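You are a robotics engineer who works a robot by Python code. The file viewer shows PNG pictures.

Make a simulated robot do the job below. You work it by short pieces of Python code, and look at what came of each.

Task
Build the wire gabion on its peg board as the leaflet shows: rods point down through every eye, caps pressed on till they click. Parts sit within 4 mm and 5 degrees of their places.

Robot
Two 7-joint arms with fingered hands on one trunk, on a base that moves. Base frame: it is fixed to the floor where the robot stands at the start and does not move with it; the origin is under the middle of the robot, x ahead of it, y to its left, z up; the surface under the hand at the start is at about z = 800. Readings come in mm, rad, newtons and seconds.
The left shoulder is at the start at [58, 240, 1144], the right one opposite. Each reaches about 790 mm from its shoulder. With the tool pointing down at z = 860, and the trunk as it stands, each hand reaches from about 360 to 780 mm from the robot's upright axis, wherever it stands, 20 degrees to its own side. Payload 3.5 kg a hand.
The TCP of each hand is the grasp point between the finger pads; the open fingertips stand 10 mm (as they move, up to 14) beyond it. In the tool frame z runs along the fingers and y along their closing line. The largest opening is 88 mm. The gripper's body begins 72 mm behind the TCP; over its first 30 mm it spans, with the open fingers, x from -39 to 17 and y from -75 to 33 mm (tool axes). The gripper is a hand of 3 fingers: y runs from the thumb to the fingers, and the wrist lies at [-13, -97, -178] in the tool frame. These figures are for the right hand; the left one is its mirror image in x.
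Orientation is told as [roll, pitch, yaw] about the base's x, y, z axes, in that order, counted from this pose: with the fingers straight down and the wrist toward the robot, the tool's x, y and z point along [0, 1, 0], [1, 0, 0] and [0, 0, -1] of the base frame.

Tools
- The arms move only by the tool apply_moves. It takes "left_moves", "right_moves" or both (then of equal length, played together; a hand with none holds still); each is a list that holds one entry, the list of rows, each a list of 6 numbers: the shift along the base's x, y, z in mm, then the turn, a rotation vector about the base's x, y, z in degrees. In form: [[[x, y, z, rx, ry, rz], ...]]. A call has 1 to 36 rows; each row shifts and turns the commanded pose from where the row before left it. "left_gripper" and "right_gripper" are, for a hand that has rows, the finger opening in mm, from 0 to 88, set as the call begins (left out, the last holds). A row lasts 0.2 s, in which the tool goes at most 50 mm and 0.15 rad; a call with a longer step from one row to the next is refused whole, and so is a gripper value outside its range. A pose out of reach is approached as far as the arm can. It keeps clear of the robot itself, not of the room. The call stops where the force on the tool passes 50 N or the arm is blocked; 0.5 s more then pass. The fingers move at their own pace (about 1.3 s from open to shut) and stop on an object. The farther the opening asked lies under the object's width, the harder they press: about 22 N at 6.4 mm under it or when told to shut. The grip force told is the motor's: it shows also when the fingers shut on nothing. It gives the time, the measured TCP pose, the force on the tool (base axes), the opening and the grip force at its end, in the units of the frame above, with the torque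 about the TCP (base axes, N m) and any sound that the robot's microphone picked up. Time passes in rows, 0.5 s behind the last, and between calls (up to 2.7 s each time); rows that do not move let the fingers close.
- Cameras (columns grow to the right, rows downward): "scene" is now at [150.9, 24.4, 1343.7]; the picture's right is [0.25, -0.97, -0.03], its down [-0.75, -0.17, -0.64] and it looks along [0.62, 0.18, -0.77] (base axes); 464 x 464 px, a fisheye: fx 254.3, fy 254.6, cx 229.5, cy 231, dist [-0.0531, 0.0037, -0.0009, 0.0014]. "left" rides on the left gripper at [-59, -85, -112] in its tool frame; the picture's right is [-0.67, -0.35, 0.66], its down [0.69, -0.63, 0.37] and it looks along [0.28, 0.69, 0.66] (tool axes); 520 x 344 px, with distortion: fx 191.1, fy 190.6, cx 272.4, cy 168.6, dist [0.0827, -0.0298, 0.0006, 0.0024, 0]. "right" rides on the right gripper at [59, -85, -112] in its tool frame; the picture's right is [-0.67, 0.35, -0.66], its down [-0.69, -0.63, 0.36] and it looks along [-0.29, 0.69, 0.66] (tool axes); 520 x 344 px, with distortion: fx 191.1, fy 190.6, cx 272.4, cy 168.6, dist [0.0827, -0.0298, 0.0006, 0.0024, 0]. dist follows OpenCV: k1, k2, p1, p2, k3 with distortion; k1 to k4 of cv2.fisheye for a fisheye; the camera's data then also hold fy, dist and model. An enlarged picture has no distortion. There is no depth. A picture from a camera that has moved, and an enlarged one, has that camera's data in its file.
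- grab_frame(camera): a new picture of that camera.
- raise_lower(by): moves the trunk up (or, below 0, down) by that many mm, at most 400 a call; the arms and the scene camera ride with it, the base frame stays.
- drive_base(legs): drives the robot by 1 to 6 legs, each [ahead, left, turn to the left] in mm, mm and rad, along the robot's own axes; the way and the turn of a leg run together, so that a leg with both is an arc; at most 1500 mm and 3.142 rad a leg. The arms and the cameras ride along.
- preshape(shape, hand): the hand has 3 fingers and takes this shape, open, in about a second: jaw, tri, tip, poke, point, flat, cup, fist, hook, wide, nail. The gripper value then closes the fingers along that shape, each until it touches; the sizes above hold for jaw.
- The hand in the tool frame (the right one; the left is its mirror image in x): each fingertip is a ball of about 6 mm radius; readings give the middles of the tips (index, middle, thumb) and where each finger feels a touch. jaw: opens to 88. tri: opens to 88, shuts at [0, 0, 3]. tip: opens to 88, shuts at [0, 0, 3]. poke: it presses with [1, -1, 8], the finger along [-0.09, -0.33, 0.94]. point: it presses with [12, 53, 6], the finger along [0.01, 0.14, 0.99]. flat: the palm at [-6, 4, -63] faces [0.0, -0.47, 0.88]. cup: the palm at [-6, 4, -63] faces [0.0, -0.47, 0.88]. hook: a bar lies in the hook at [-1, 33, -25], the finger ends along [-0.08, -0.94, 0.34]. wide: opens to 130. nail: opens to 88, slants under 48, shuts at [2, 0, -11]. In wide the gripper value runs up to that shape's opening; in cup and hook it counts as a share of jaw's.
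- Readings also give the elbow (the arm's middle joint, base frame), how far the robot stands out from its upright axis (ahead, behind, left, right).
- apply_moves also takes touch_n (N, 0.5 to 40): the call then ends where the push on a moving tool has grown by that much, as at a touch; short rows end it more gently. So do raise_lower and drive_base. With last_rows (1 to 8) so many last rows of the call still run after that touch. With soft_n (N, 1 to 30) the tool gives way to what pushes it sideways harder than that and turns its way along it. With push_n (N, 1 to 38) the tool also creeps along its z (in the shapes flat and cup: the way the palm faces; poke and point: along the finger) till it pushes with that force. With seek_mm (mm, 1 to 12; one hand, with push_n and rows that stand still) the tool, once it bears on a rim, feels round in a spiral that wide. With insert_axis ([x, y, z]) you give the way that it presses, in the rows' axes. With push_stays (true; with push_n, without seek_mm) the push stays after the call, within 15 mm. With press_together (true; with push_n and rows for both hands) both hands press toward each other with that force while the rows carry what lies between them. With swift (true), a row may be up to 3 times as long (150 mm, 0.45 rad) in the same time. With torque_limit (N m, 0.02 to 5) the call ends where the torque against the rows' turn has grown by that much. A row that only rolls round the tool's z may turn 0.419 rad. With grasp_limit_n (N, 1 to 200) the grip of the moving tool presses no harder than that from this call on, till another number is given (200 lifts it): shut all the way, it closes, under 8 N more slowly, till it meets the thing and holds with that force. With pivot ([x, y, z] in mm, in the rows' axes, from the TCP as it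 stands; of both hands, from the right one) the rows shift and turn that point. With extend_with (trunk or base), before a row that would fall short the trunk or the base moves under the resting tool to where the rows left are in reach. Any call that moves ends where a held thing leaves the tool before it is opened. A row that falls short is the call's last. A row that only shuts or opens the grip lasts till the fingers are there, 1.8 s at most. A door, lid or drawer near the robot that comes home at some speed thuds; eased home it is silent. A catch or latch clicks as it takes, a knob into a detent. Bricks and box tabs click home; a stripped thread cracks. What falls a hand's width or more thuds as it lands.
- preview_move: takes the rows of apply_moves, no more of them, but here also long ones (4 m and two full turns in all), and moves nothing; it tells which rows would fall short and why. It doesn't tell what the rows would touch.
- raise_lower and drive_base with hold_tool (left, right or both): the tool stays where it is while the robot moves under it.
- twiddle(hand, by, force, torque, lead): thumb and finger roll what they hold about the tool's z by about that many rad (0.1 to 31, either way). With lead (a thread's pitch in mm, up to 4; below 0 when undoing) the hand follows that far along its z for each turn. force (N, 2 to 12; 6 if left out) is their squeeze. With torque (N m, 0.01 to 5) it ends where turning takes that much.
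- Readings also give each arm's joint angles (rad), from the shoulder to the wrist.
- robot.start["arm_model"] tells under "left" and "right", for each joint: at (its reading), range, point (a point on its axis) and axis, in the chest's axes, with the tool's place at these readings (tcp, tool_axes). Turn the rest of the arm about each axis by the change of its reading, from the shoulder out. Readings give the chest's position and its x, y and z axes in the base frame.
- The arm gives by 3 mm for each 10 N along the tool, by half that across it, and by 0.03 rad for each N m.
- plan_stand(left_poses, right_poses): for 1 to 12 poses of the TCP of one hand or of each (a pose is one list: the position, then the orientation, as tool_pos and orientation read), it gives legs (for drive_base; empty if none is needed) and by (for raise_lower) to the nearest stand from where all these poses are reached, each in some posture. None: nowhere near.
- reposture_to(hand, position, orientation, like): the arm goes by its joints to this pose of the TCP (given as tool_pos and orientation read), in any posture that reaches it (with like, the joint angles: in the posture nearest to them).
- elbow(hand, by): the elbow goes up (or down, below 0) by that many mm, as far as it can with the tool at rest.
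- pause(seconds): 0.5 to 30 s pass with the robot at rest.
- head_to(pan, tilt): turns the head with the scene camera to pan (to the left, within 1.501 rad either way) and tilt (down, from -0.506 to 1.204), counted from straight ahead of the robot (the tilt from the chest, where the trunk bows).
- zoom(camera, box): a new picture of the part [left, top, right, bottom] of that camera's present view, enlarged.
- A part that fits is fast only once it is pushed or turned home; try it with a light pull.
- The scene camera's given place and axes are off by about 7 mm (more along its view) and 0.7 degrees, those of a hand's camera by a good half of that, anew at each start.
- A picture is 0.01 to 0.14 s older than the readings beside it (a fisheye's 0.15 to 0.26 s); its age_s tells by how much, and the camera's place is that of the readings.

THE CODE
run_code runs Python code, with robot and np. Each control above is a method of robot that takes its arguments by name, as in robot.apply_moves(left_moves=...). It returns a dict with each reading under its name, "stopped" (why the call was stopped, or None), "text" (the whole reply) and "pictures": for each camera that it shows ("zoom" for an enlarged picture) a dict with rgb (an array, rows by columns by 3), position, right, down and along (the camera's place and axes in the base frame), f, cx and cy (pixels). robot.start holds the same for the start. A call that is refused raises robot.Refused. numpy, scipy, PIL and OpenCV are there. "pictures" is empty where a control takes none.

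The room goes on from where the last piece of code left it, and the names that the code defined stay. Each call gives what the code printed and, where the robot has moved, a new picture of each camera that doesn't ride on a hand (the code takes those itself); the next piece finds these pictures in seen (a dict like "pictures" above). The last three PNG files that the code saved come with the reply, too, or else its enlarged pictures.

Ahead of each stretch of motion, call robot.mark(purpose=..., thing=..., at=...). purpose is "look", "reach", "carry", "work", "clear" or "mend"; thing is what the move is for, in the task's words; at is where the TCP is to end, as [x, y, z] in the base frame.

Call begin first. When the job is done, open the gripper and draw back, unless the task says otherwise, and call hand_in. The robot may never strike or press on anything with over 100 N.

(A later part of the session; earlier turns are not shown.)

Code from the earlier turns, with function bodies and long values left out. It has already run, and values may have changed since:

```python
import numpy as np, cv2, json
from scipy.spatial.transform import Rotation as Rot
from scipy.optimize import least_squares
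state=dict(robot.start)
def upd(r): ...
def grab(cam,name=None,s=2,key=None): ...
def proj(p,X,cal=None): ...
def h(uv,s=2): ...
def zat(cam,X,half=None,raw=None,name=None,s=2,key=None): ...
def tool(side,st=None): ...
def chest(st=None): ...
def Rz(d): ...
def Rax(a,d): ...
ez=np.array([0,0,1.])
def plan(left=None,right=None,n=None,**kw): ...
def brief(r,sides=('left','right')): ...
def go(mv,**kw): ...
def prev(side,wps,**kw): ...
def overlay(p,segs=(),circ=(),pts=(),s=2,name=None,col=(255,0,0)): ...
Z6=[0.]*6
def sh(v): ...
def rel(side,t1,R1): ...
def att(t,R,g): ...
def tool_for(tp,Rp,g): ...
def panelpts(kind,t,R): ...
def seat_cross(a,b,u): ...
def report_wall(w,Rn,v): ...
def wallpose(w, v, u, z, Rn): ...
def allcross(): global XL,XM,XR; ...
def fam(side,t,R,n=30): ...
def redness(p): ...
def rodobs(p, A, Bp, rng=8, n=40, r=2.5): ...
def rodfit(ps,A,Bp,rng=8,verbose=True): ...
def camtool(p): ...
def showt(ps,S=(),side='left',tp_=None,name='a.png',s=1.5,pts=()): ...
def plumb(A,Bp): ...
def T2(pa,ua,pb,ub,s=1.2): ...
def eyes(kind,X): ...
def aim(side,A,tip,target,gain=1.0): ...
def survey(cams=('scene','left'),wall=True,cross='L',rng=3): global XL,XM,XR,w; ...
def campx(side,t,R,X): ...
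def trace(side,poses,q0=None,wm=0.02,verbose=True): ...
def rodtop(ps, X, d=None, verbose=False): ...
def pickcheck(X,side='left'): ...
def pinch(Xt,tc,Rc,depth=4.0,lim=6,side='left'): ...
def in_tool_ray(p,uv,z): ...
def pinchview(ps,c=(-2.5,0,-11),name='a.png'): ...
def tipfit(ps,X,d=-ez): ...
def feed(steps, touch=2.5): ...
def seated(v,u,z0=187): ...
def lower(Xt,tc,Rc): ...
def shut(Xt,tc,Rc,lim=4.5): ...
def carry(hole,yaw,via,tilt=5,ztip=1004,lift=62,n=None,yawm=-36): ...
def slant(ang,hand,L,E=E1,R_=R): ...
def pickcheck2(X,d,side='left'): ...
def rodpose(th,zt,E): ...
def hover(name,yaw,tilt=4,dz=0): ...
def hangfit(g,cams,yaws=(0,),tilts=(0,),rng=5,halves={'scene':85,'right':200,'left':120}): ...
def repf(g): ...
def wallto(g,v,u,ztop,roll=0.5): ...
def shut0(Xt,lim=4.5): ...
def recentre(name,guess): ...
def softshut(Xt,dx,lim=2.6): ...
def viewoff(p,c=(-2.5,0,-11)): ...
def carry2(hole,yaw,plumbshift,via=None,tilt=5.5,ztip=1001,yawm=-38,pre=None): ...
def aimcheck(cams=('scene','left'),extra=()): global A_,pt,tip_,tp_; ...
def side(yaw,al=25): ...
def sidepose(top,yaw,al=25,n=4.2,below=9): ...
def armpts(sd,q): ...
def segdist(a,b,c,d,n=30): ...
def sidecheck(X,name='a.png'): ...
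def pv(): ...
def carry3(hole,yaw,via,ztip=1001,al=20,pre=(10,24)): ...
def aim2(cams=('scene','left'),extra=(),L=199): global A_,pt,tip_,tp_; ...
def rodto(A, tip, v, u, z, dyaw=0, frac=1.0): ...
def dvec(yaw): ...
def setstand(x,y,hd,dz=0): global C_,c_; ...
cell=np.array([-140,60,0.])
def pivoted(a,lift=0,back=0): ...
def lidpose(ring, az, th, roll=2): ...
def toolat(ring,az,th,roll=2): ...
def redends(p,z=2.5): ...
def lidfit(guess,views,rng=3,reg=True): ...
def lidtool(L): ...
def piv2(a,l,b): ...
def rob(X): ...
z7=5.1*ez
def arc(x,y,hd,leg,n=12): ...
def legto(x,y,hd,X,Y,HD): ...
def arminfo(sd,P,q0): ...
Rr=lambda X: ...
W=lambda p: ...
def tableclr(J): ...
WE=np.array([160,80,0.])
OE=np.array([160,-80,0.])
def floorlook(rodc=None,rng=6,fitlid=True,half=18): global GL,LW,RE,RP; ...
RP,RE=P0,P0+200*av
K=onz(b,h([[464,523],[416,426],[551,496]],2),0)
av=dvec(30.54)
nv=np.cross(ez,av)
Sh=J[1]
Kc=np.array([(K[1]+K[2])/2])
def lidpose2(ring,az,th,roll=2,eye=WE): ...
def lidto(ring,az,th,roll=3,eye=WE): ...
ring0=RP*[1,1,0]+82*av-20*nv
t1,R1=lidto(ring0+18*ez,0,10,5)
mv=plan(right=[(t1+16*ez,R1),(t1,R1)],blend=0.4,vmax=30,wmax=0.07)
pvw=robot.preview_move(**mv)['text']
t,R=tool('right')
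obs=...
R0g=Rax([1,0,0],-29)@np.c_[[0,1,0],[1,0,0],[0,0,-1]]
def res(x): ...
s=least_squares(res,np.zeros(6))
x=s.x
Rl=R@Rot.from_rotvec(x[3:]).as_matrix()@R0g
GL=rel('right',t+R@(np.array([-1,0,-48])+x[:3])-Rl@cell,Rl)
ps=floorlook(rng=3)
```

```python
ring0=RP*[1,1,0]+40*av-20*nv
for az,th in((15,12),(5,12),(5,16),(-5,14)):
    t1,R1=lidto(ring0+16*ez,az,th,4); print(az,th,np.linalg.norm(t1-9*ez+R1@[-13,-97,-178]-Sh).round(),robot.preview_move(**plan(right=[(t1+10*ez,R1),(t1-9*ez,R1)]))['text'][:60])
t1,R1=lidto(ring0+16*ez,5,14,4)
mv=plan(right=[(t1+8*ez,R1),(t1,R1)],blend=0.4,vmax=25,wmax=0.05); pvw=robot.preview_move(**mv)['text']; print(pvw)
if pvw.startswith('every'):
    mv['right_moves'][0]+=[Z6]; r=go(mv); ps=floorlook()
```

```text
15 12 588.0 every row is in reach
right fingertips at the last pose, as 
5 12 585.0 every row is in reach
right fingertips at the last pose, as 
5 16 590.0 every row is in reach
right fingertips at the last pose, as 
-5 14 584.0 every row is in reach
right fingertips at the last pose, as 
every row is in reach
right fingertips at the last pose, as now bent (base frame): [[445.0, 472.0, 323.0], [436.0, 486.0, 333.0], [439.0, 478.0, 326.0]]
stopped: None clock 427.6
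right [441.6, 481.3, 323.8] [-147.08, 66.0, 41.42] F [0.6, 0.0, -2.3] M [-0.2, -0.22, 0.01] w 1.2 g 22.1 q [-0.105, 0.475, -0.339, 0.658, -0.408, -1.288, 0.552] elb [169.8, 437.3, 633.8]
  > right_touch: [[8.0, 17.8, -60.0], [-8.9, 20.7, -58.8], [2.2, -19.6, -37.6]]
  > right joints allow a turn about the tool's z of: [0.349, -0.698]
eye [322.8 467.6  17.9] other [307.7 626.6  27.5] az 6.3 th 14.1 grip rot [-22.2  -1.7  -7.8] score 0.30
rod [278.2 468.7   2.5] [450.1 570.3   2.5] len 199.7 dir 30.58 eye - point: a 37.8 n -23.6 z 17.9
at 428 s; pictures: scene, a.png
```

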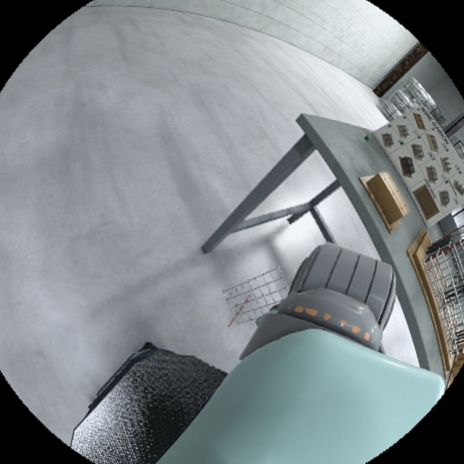

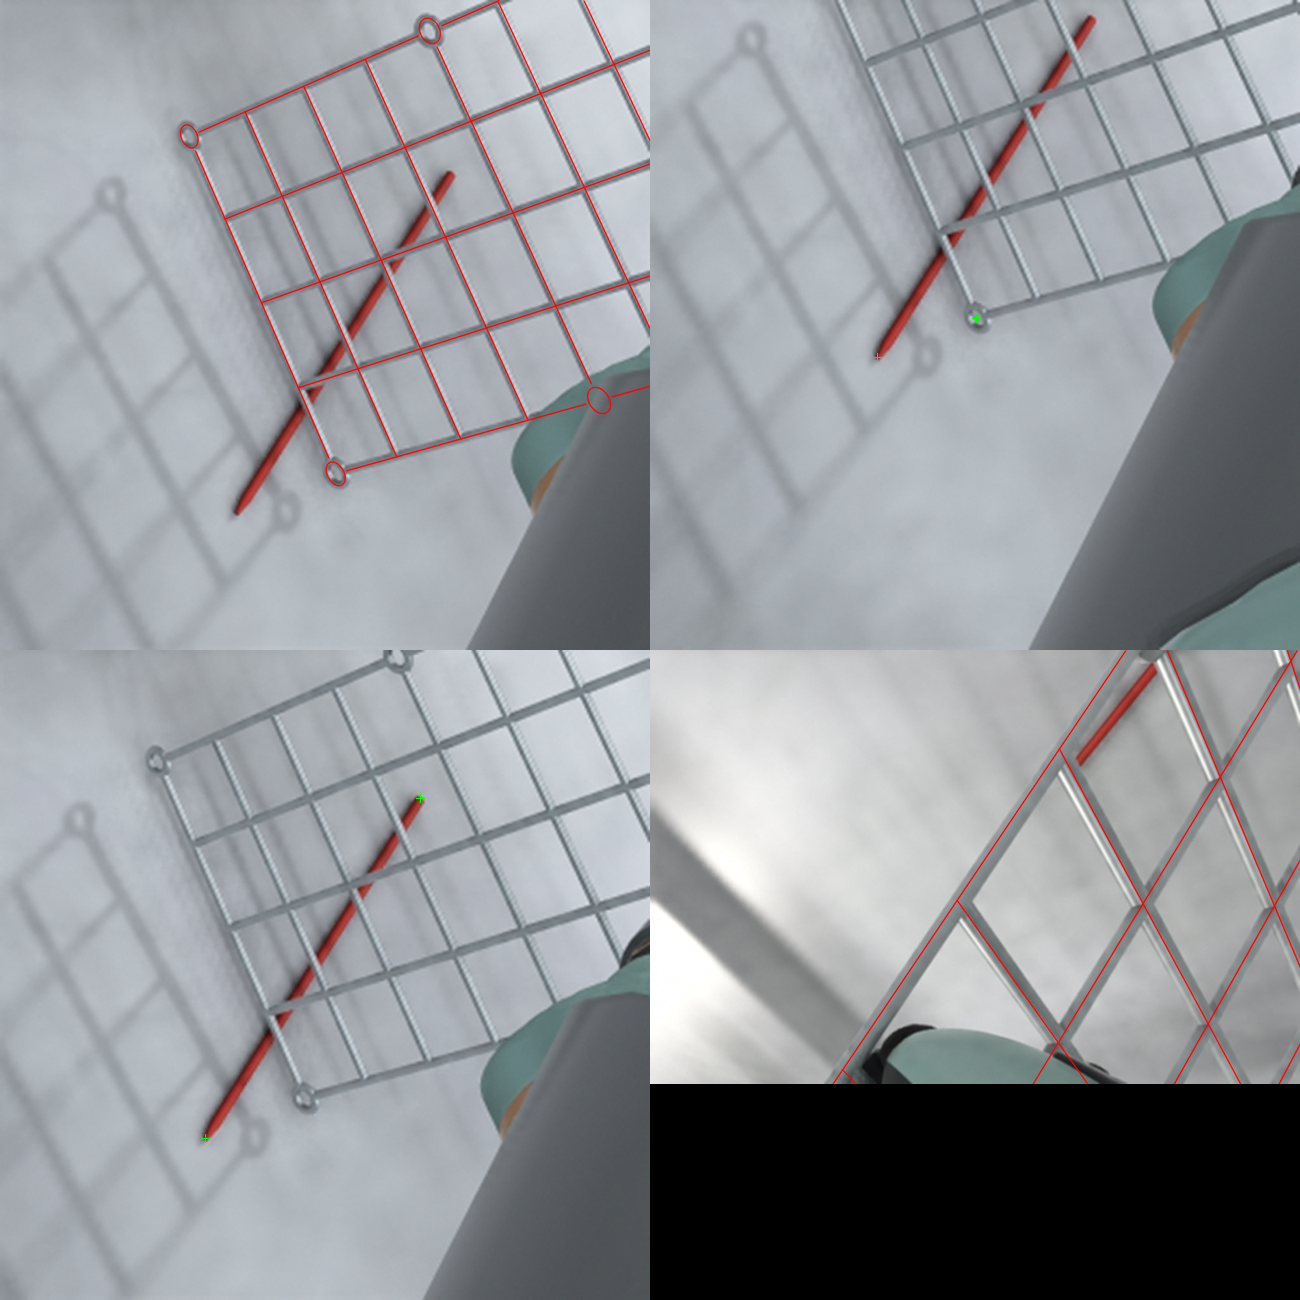

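```python
r=go({'right_moves':[[sh(-3*ez),sh(-2*ez)]+[sh(-1*ez)]*8]},touch_n=1.8)
r=upd(robot.pause(seconds=0.5)); print(state['right_mean force'],state['right_wrist_torque'])
ps=floorlook()
```

```text
stopped: stopped in row 8 (right hand): the force on the tool changed by as much as was asked; the commanded pose now lies on the row's line, as far along as the tool got clock 429.7
right [441.7, 482.0, 312.9] [-147.02, 66.29, 41.65] F [0.1, -0.1, -2.4] M [-0.16, -0.25, -0.02] w 0.3 g 21.7 q [-0.033, 0.452, -0.367, 0.518, -0.44, -1.234, 0.592] elb [153.0, 450.6, 617.4]
  > right_touch: [[8.4, 17.9, -59.8], [-9.0, 20.9, -58.8], [2.0, -20.3, -37.8]]
  > right joints allow a turn about the tool's z of: [0.175, -0.524]
  > stopped in row 8 (right hand): the force on the tool changed by as much as was asked; the commanded pose now lies on the row's line, as far along as the tool got
[-0.42, -0.28, -2.89] [-0.15, -0.25, 0.04]
eye [317.1 470.3   7.3] other [301.1 629.2  18. ] az 6.8 th 15.2 grip rot [-23.5  -1.7  -7.5] score 0.32
rod [277.8 468.4   2.5] [450.  570.3   2.5] len 200.1 dir 30.59 eye - point: a 34.8 n -18.4 z 7.3
at 430 s; pictures: scene, a.png
```

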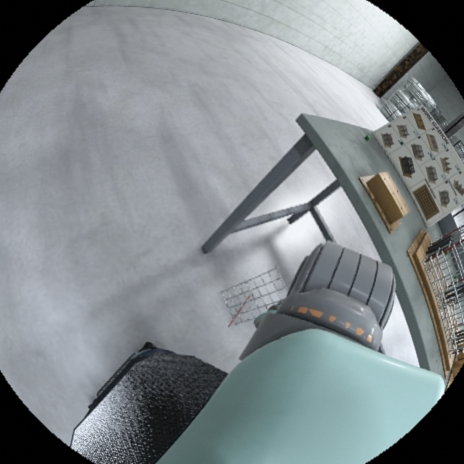

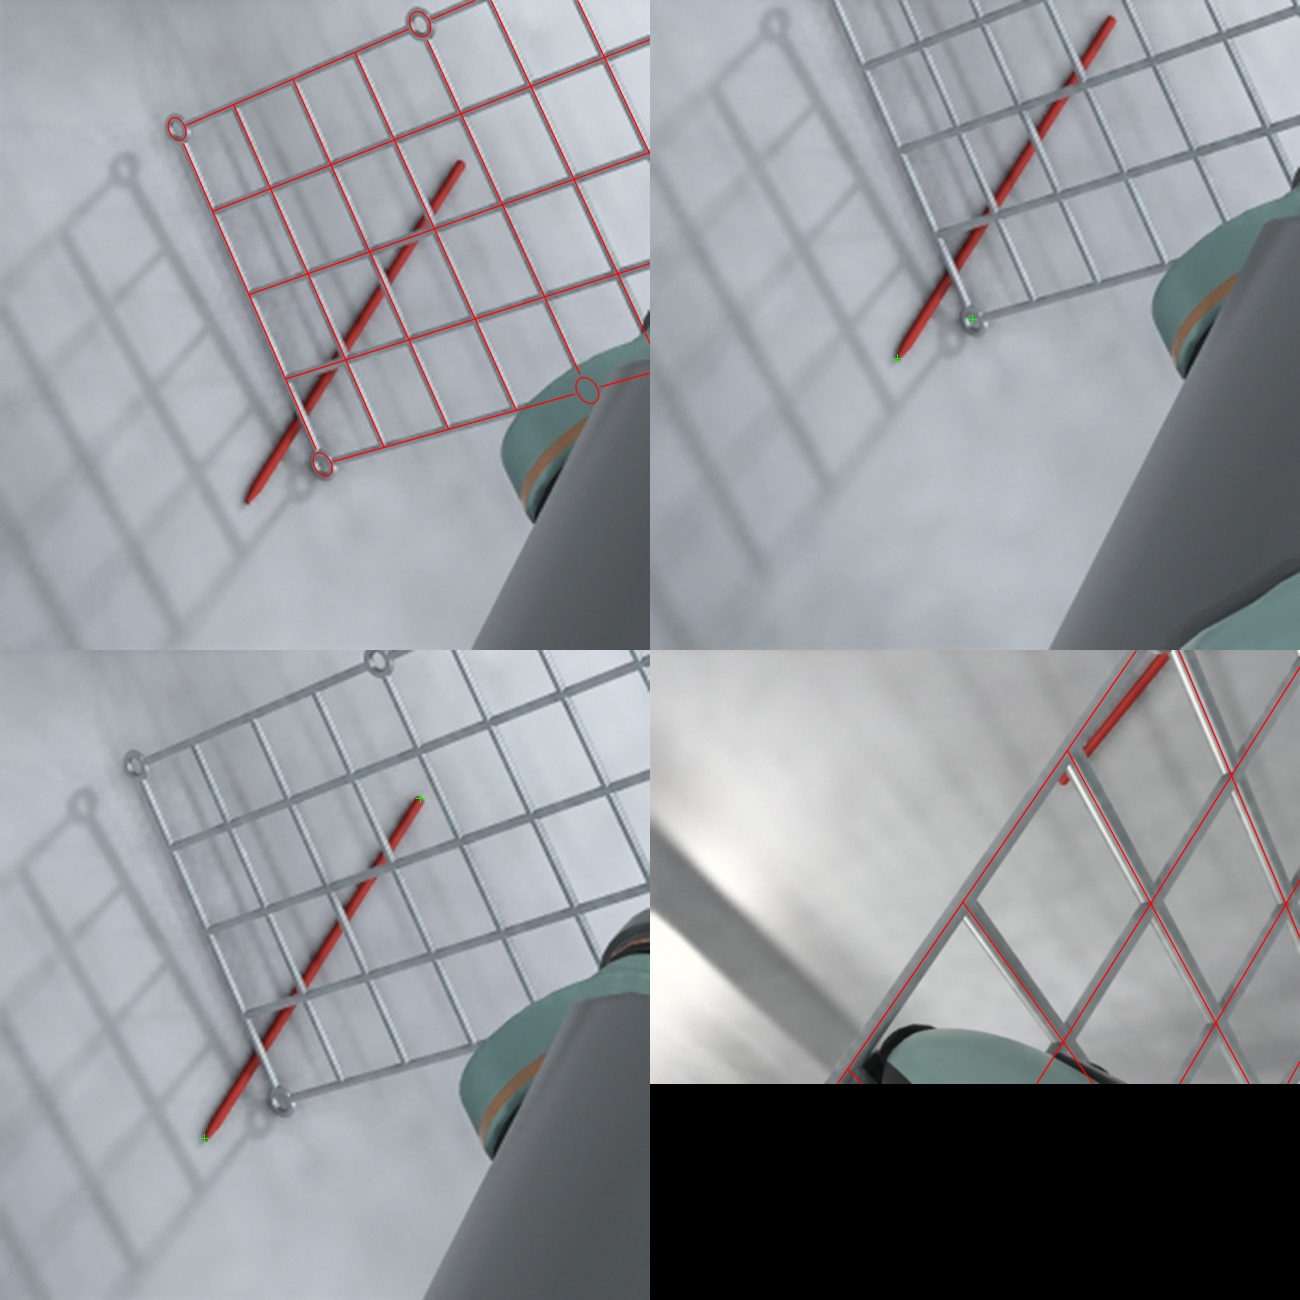

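```python
r=go({'right_moves':[[sh(nv*2.5+0.3*ez)]+[sh(nv*5)]*19+[sh(nv*3),sh(nv*2),Z6]]},touch_n=3)
ps=floorlook(rodc=(RP+RE)/2+95*nv,half=22); print('a of flat end',RE@av,'n',RP@nv,RE@nv)
```

```text
stopped: None clock 435.2
right [390.0, 569.1, 313.9] [-146.79, 65.89, 41.88] F [-0.3, 0.1, -2.7] M [-0.15, -0.27, 0.04] w 0.3 g 22.1 q [-0.021, 0.494, -0.241, 0.834, -0.304, -1.428, 0.335] elb [161.9, 466.0, 622.8]
  > right_touch: [[8.7, 17.1, -60.2], [-9.1, 21.0, -58.8], [1.5, -20.3, -37.9]]
  > right joints allow a turn about the tool's z of: [0.698, -0.873]
eye [265.1 555.4   8.7] other [249.4 714.4  18.1] az 6.6 th 15.3 grip rot [-23.5  -1.6  -7.9] score 0.29
rod [234.  548.2   2.5] [412.1 639.4   2.5] len 200.2 dir 27.13 eye - point: a 31.0 n -7.7 z 8.7
a of flat end 679.8978697218466 n 353.2262948058027 341.3105719214677
at 435 s; pictures: scene, a.png
```

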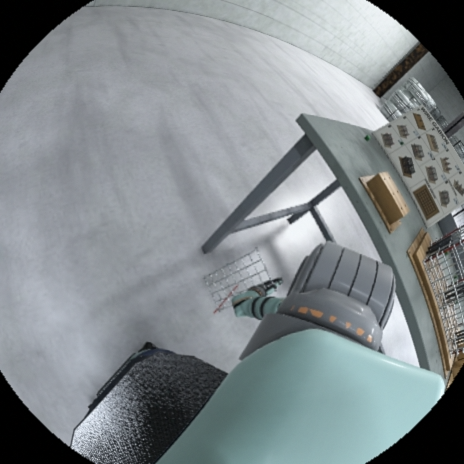

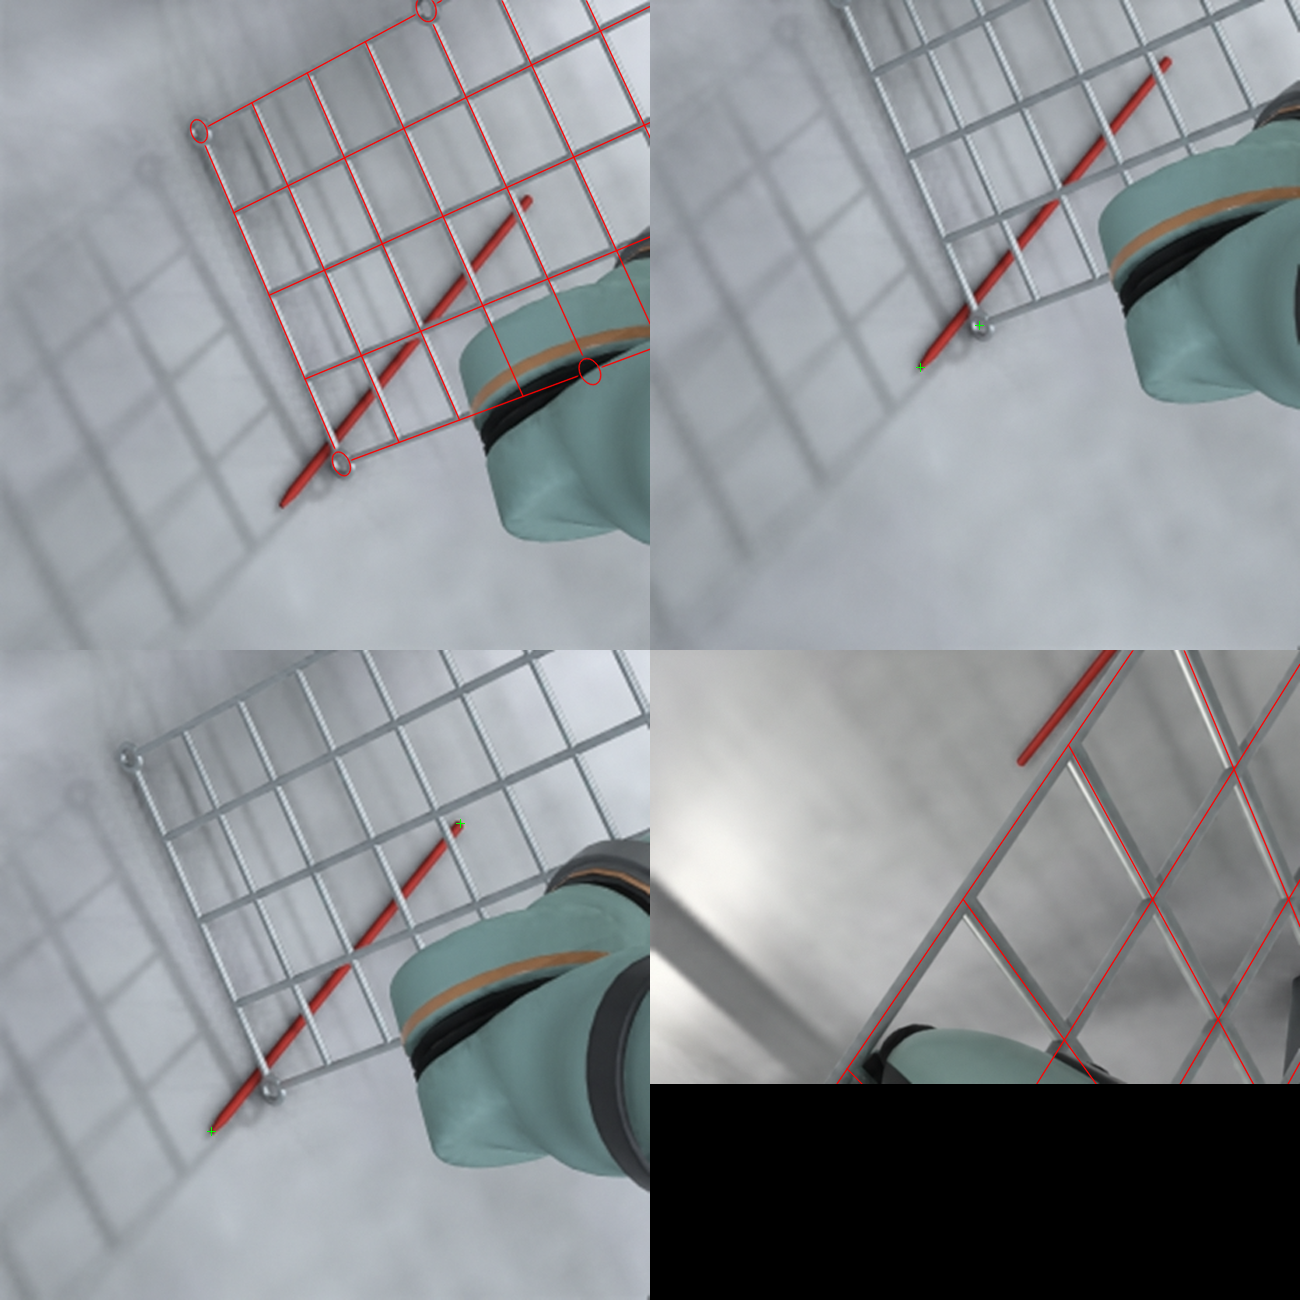

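```python
ur=(RE-RP)/np.linalg.norm(RE-RP); azr=np.degrees(np.arctan2(ur[1],ur[0]))
step=135*av+25*nv; pre=RE*[1,1,0]+20*ur+30*ez
t,R=tool('right'); t1,R1=lidto(pre-step,azr,8,4)
mv=plan(right=[(t+10*ez-8*nv,R),(t1,R1)],blend=0.3,vmax=25,wmax=0.07); print(robot.preview_move(**mv)['text'][:80])
x1,y1,h1=state['robot x, y, heading']; setstand(x1+step[0],y1+step[1],np.degrees(h1))
P=[lidto(pre,azr,8,4),lidto(pre-22*ez,azr,8,4),lidto(pre-22*ez-60*ur,azr,8,4),lidto(RP-40*ur+22*ur-15*nv+z7,20,14,4),lidto(RP+250*nv+z7,20,14,4),lidto(RP+265*nv-25*ur+z7,15,18,4)]
arminfo('right',P,state['right_joint angles']); c_,C_=chest()
print('lid-leg',np.min(np.linalg.norm(panelpts('flat',*att(*P[0],GL))[:,:2]-Kc[:,:2],axis=1))-25)
```

```text
every row is in reach
right fingertips at the last pose, as now bent (base frame
    [508. 685. 349.] [-0.07, 0.54, -0.4, 0.76, -0.58, -1.5, 0.58] m 0.73 el [280. 553. 634.] wr [332. 584. 353.] err 0.0 table 91
    [508. 685. 327.] [0.08, 0.47, -0.46, 0.45, -0.64, -1.41, 0.7] m 0.41 el [243. 575. 605.] wr [332. 584. 332.] err 0.1 table 120
    [454. 657. 327.] [-0.04, 0.42, -0.4, 0.75, -0.61, -1.61, 0.61] m 0.71 el [251. 537. 616.] wr [278. 556. 331.] err 0.1 table 113
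    [338. 564. 316.] [-0.17, 0.18, -0.37, 1.03, -0.58, -1.83, 0.56] m 0.58 el [213. 466. 621.] wr [152. 487. 341.] err 0.0 table 136
    [220. 801. 316.] [0.3, 0.23, -0.25, 1.05, -0.4, -1.92, 0.13] m 0.64 el [154. 593. 567.] wr [ 34. 723. 341.] err 0.1 table 172
    [213. 798. 307.] [0.32, 0.21, -0.19, 1.05, -0.34, -1.91, 0.11] m 0.61 el [144. 596. 565.] wr [ 23. 737. 346.] err 0.0 table 176
lid-leg 36.184564919030386
at 435 s; pictures: scene
```

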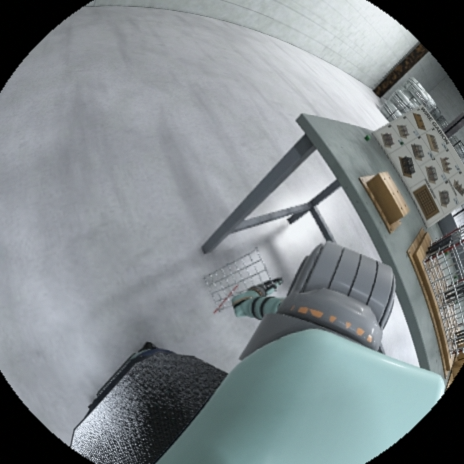

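```python
robot.mark(purpose='mend',thing='fallen rod',at=[float(x) for x in P[1][0]])
r=go(mv)
sr=step@Rz(np.degrees(h1)); r=upd(robot.drive_base(legs=[[float(sr[0]),float(sr[1]),0.]])); brief(r,['right']); state['stand']=5; print(state['robot x, y, heading']); c_,C_=chest()
ps=floorlook(half=22)
b=zat('scene',[305,840,10],half=12,key='leg4'); overlay(b,s=2,pts=list(K),name='b.png')
```

```text
stopped: None clock 436.9
right [403.3, 593.3, 349.0] [-153.84, 59.36, 55.92] F [0.0, 0.0, -2.4] M [-0.06, -0.26, -0.05] w 0.1 g 22.1 q [-0.073, 0.539, -0.377, 0.768, -0.606, -1.482, 0.572] elb [174.1, 458.4, 635.3]
  > right_touch: [[8.2, 17.9, -60.0], [-9.1, 20.8, -59.3], [1.8, -19.4, -37.1]]
  > right joints allow a turn about the tool's z of: [0.349, -0.873]
stopped: None clock 438.6
right [508.3, 685.3, 347.8] [-154.3, 59.64, 55.52] F [0.6, 0.2, -2.5] M [-0.09, -0.26, 0.01] w 0.1 g 22.2 q [-0.072, 0.539, -0.379, 0.766, -0.604, -1.478, 0.565] elb [278.9, 547.5, 634.2]
  > right_touch: [[7.5, 18.1, -59.3], [-8.8, 21.4, -59.9], [3.0, -19.0, -36.6]]
[-41.5, 332.2, 2.089]
eye [426.8 644.5  27.7] other [353.4 786.3  37.8] az 28.0 th 9.3 grip rot [-24.8  -2.5  -7.8] score 0.31
rod [233.8 548.1   2.5] [411.9 639.3   2.5] len 200.1 dir 27.12 eye - point: a 215.8 n -2.1 z 27.7
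at 439 s; pictures: scene, a.png, b.png
```

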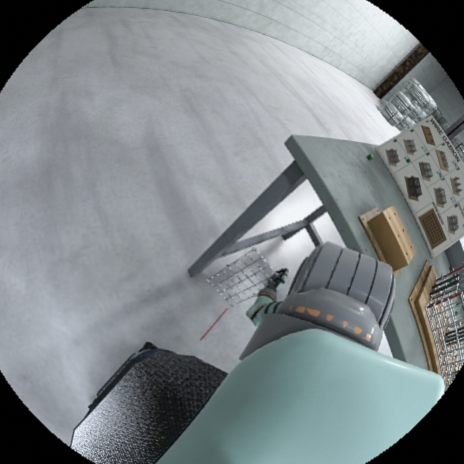

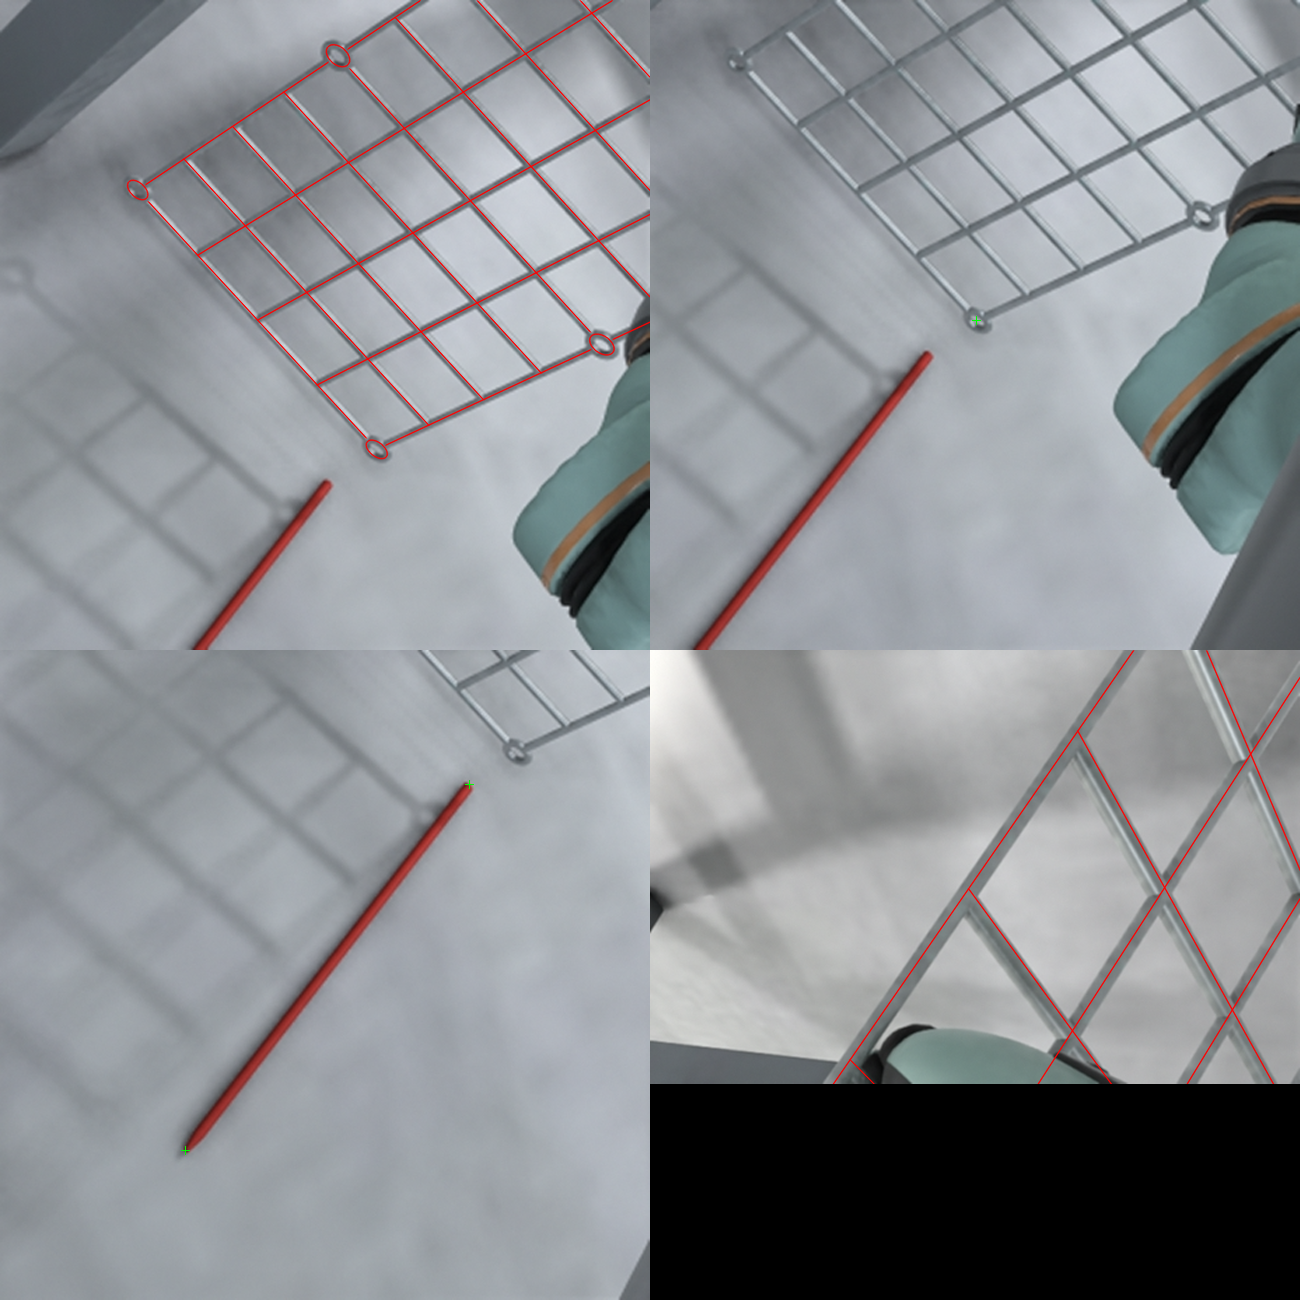

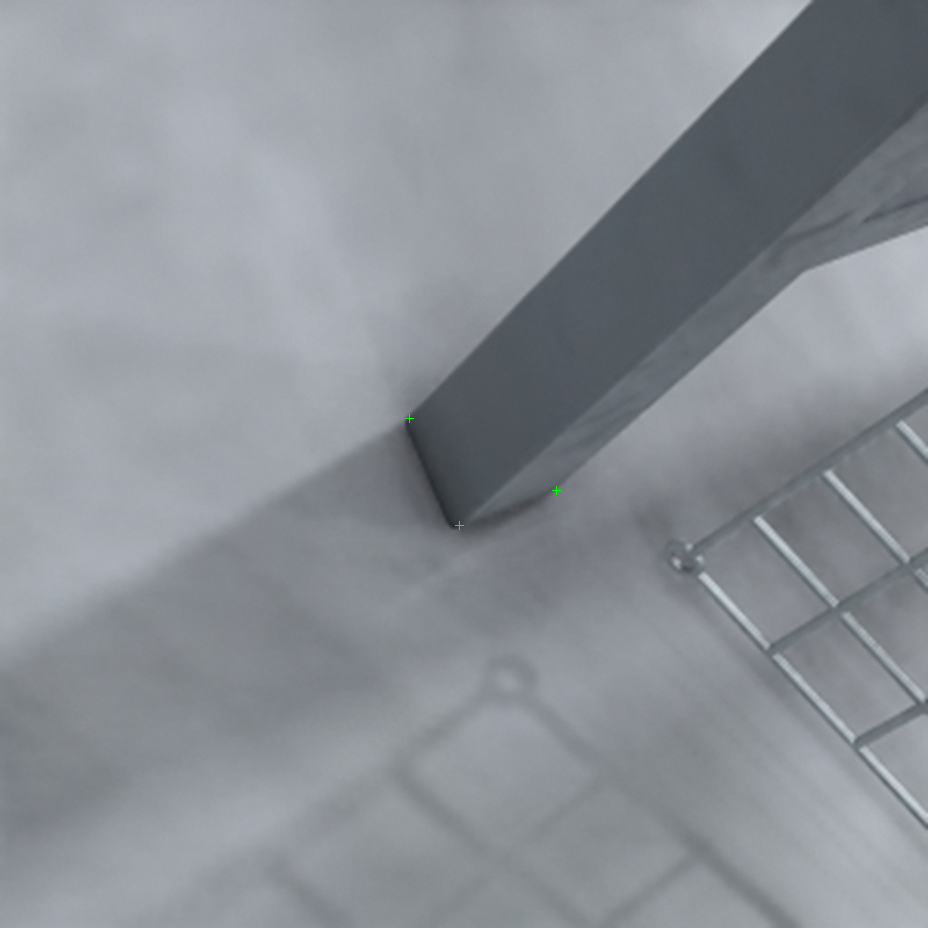

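```python
ring=LW[0]+LW[1]@WE; tg=RE*[1,1,0]+10*ur+8.9*ez; d=tg-ring; print(d)
r=go({'right_moves':[[sh(d*0.3),sh(d*0.35),sh(d*0.2),sh(d*0.1),sh(d*0.05),Z6]]})
ps=floorlook(half=22)
```

```text
[ -6.1  -0.7 -18.8]
stopped: None clock 440.0
right [501.8, 683.7, 330.1] [-154.41, 59.47, 55.58] F [-0.3, -0.3, -2.8] M [-0.08, -0.22, 0.0] w 0.1 g 21.9 q [0.03, 0.487, -0.412, 0.572, -0.644, -1.442, 0.637] elb [255.1, 562.5, 615.8]
  > right_touch: [[8.9, 17.7, -60.7], [-9.0, 20.7, -59.7], [1.8, -20.9, -37.1]]
  > right joints allow a turn about the tool's z of: [0.175, -0.698]
eye [419.2 642.9  11.6] other [345.5 784.6  21.6] az 28.1 th 9.3 grip rot [-24.9  -2.5  -7.8] score 0.34
rod [234.1 548.1   2.5] [412.4 639.3   2.5] len 200.3 dir 27.11 eye - point: a 208.0 n 0.1 z 11.6
at 440 s; pictures: scene, a.png
```

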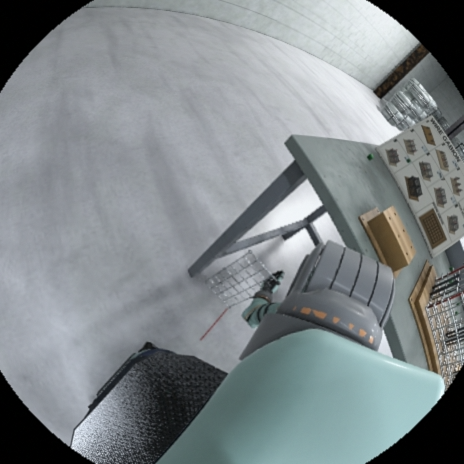

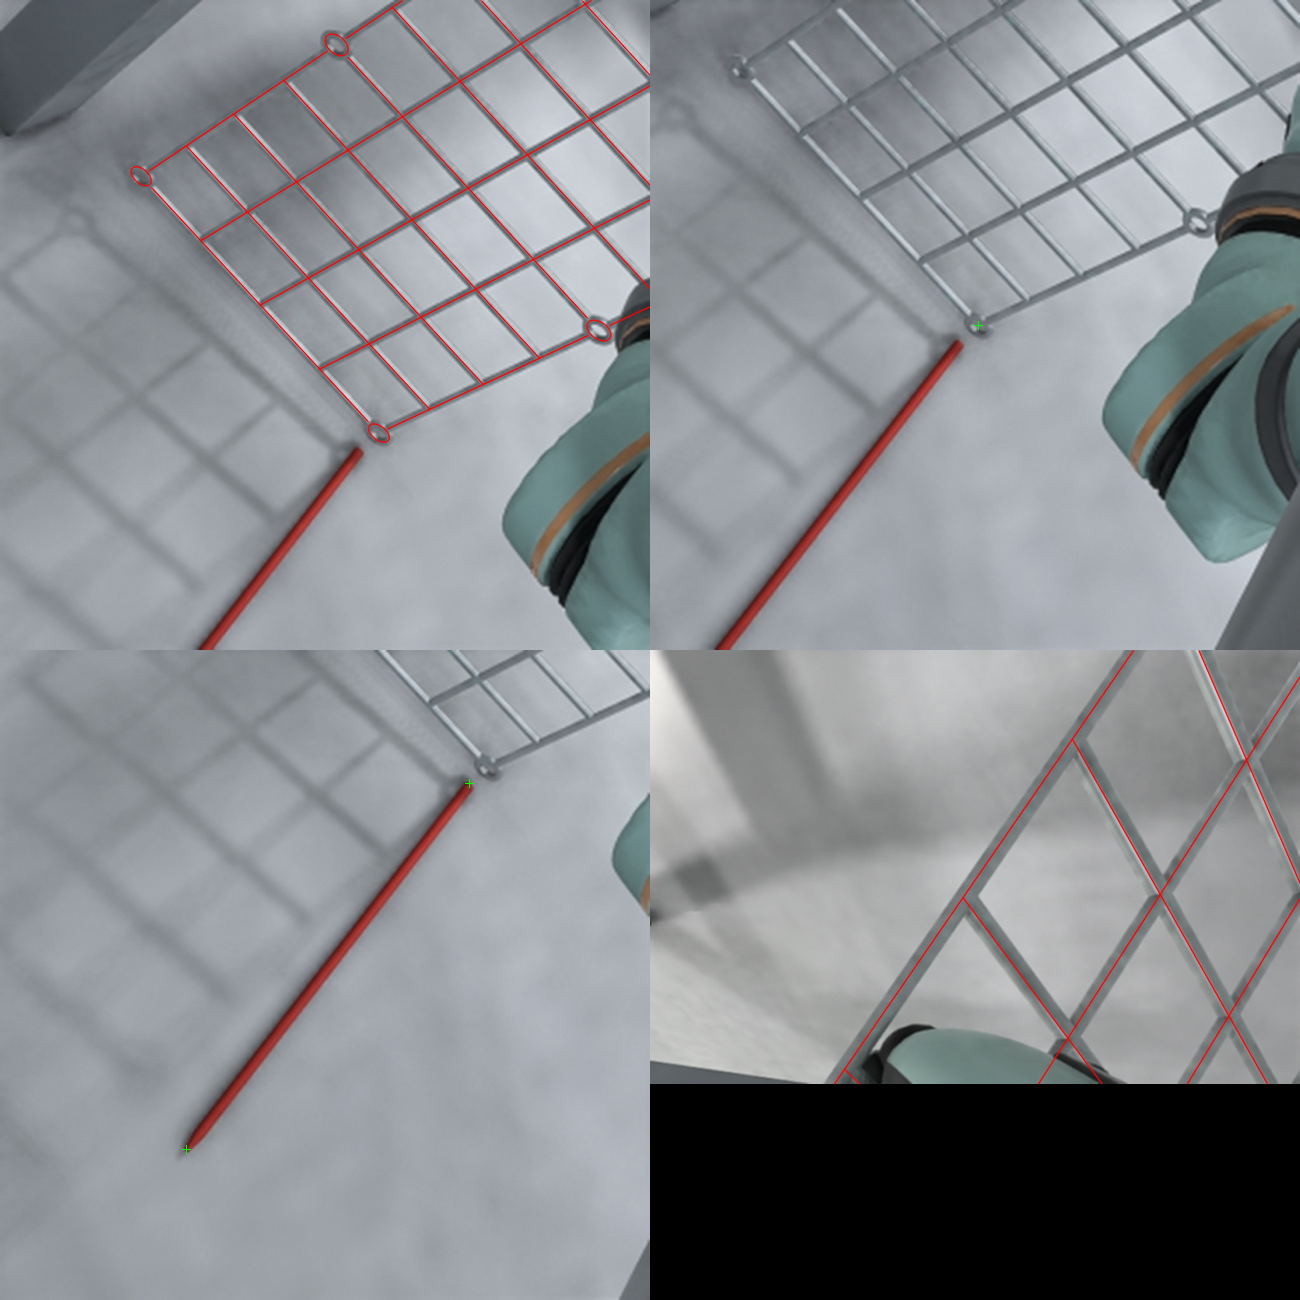

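```python
r=go({'right_moves':[[sh(-1.5*ez),sh(-0.9*ez-1*ur)]+[sh(-4*ur)]*12+[Z6]]},touch_n=3)
ps=floorlook(half=22); print('a of flat end',RE@av,'n',RP@nv,RE@nv)
```

```text
stopped: None clock 443.4
right [457.3, 662.1, 327.2] [-154.18, 59.53, 55.52] F [0.6, 0.4, -2.9] M [-0.08, -0.26, 0.0] w 0.1 g 21.9 q [-0.044, 0.429, -0.372, 0.763, -0.63, -1.581, 0.579] elb [255.0, 534.9, 620.5]
  > right_touch: [[8.1, 17.4, -60.0], [-8.6, 21.1, -60.3], [2.5, -20.8, -37.9]]
  > right joints allow a turn about the tool's z of: [0.349, -1.047]
eye [376.7 621.2   8.9] other [302.6 762.6  18.9] az 28.3 th 9.4 grip rot [-24.9  -2.9  -7.8] score 0.34
rod [196.5 528.2   2.5] [373.9 620.8   2.5] len 200.2 dir 27.56 eye - point: a 202.8 n -1.0 z 8.9
a of flat end 637.4917084094641 n 355.0854354072378 344.68645005344734
at 443 s; pictures: scene, a.png
```

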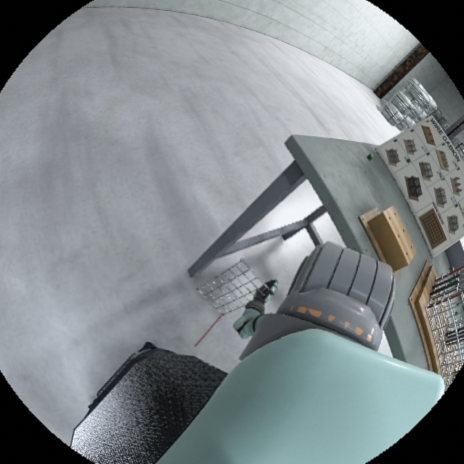

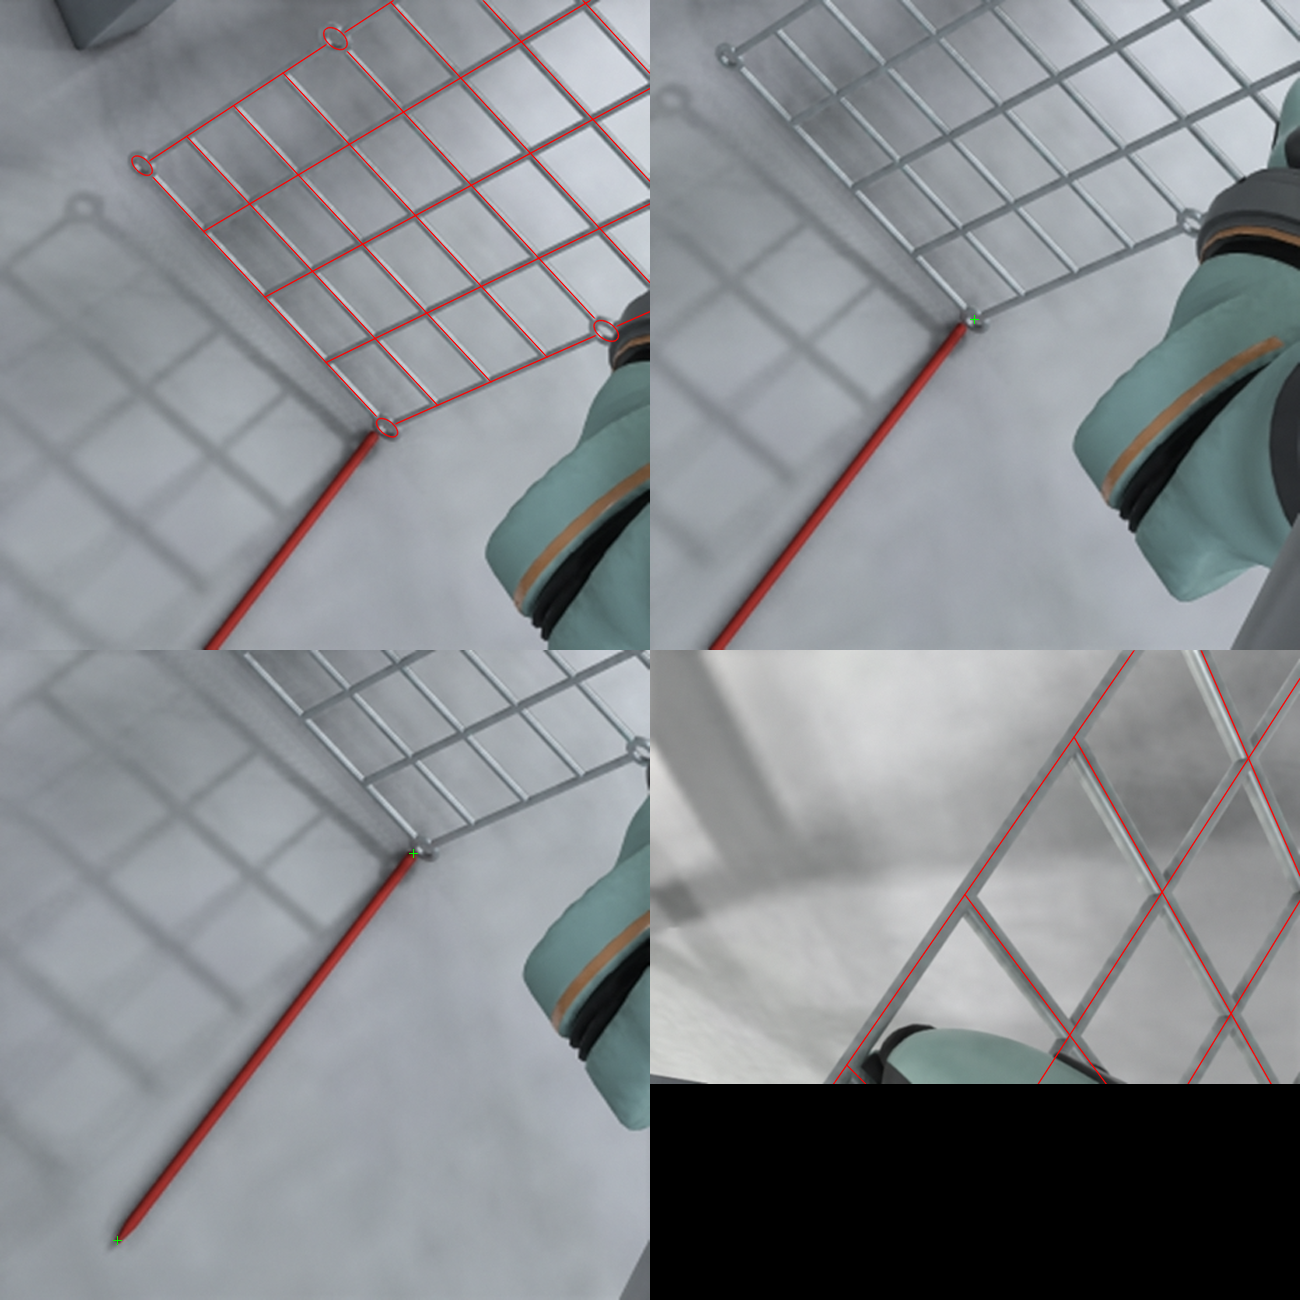

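```python
ur=(RE-RP)/np.linalg.norm(RE-RP); un=np.cross(ez,ur)
t,R=tool('right'); r=go({'right_moves':[[sh(3*ur+4*ez),sh(-2*ur+10*ez),sh(-15*ur-14*un+7*ez),sh(-20*ur-24*un),sh(-12*ur-14*un)]]})
h1=state['robot x, y, heading'][2]; step=-80*av+60*nv; sr=step@Rz(np.degrees(h1))
r=upd(robot.drive_base(legs=[[float(sr[0]),float(sr[1]),0.]])); state['stand']=6; print(r['stopped'],state['robot x, y, heading']); c_,C_=chest()
ring0=RP*[1,1,0]+22*ur-19*un
t1,R1=lidto(ring0+12*ez,16,15,4); t,R=tool('right'); print(att(t,R,GL)[0]+att(t,R,GL)[1]@WE-ring0)
mv=plan(right=[(t1+16*ez,R1),(t1,R1)],blend=0.4,vmax=25,wmax=0.06); pvw=robot.preview_move(**mv)['text']; print(pvw[:80])
arminfo('right',[(t1,R1),(t1+120*un,R1),(t1+260*un,R1)],state['right_joint angles'])
if pvw.startswith('every'):
    mv['right_moves'][0]+=[Z6]; r=go(mv); ps=floorlook(half=22)
```

```text
stopped: None clock 444.7
right [441.6, 595.1, 348.8] [-154.3, 59.53, 55.63] F [0.0, -0.5, -2.5] M [-0.07, -0.22, -0.01] w 0.1 g 21.8 q [-0.213, 0.363, -0.358, 0.942, -0.67, -1.702, 0.623] elb [262.0, 481.4, 642.8]
  > right_touch: [[7.6, 18.1, -59.8], [-9.2, 20.3, -58.8], [2.2, -20.3, -37.5]]
  > right joints allow a turn about the tool's z of: [0.524, -1.222]
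None [-143.7, 343.5, 2.089]
[36.6 43.4 31. ]
every row is in reach
right fingertips at the last pose, as now bent (base frame
    [342. 551. 320.] [-0.19, 0.29, -0.32, 0.86, -0.57, -1.6, 0.62] m 0.69 el [143. 487. 632.] wr [150. 491. 345.] err 0.1 table 199
    [287. 657. 320.] [-0.09, 0.32, -0.24, 1.09, -0.45, -1.71, 0.35] m 0.72 el [139. 518. 617.] wr [ 95. 598. 345.] err 0.1 table 206
    [222. 782. 320.] [0.16, 0.34, -0.18, 1.08, -0.36, -1.78, 0.14] m 0.74 el [106. 586. 586.] wr [ 30. 722. 345.] err 0.1 table 235
stopped: None clock 447.9
right [341.8, 550.7, 318.9] [-147.36, 64.06, 49.33] F [0.5, -0.6, -2.8] M [-0.11, -0.28, -0.04] w 0.1 g 22.1 q [-0.188, 0.288, -0.316, 0.866, -0.576, -1.597, 0.628] elb [145.0, 485.5, 629.5]
  > right_touch: [[8.4, 18.2, -59.9], [-9.3, 20.7, -60.2], [2.8, -19.9, -37.4]]
  > right joints allow a turn about the tool's z of: [0.524, -1.222]
eye [223.1 522.6  10.4] other [182.4 676.9  21.9] az 15.9 th 14.9 grip rot [-24.9  -2.6  -7.8] score 0.35
rod [196.5 528.3   2.5] [368.2 617.8   2.5] len 193.6 dir 27.54 eye - point: a 21.0 n -17.3 z 10.4
at 448 s; pictures: scene, a.png
```

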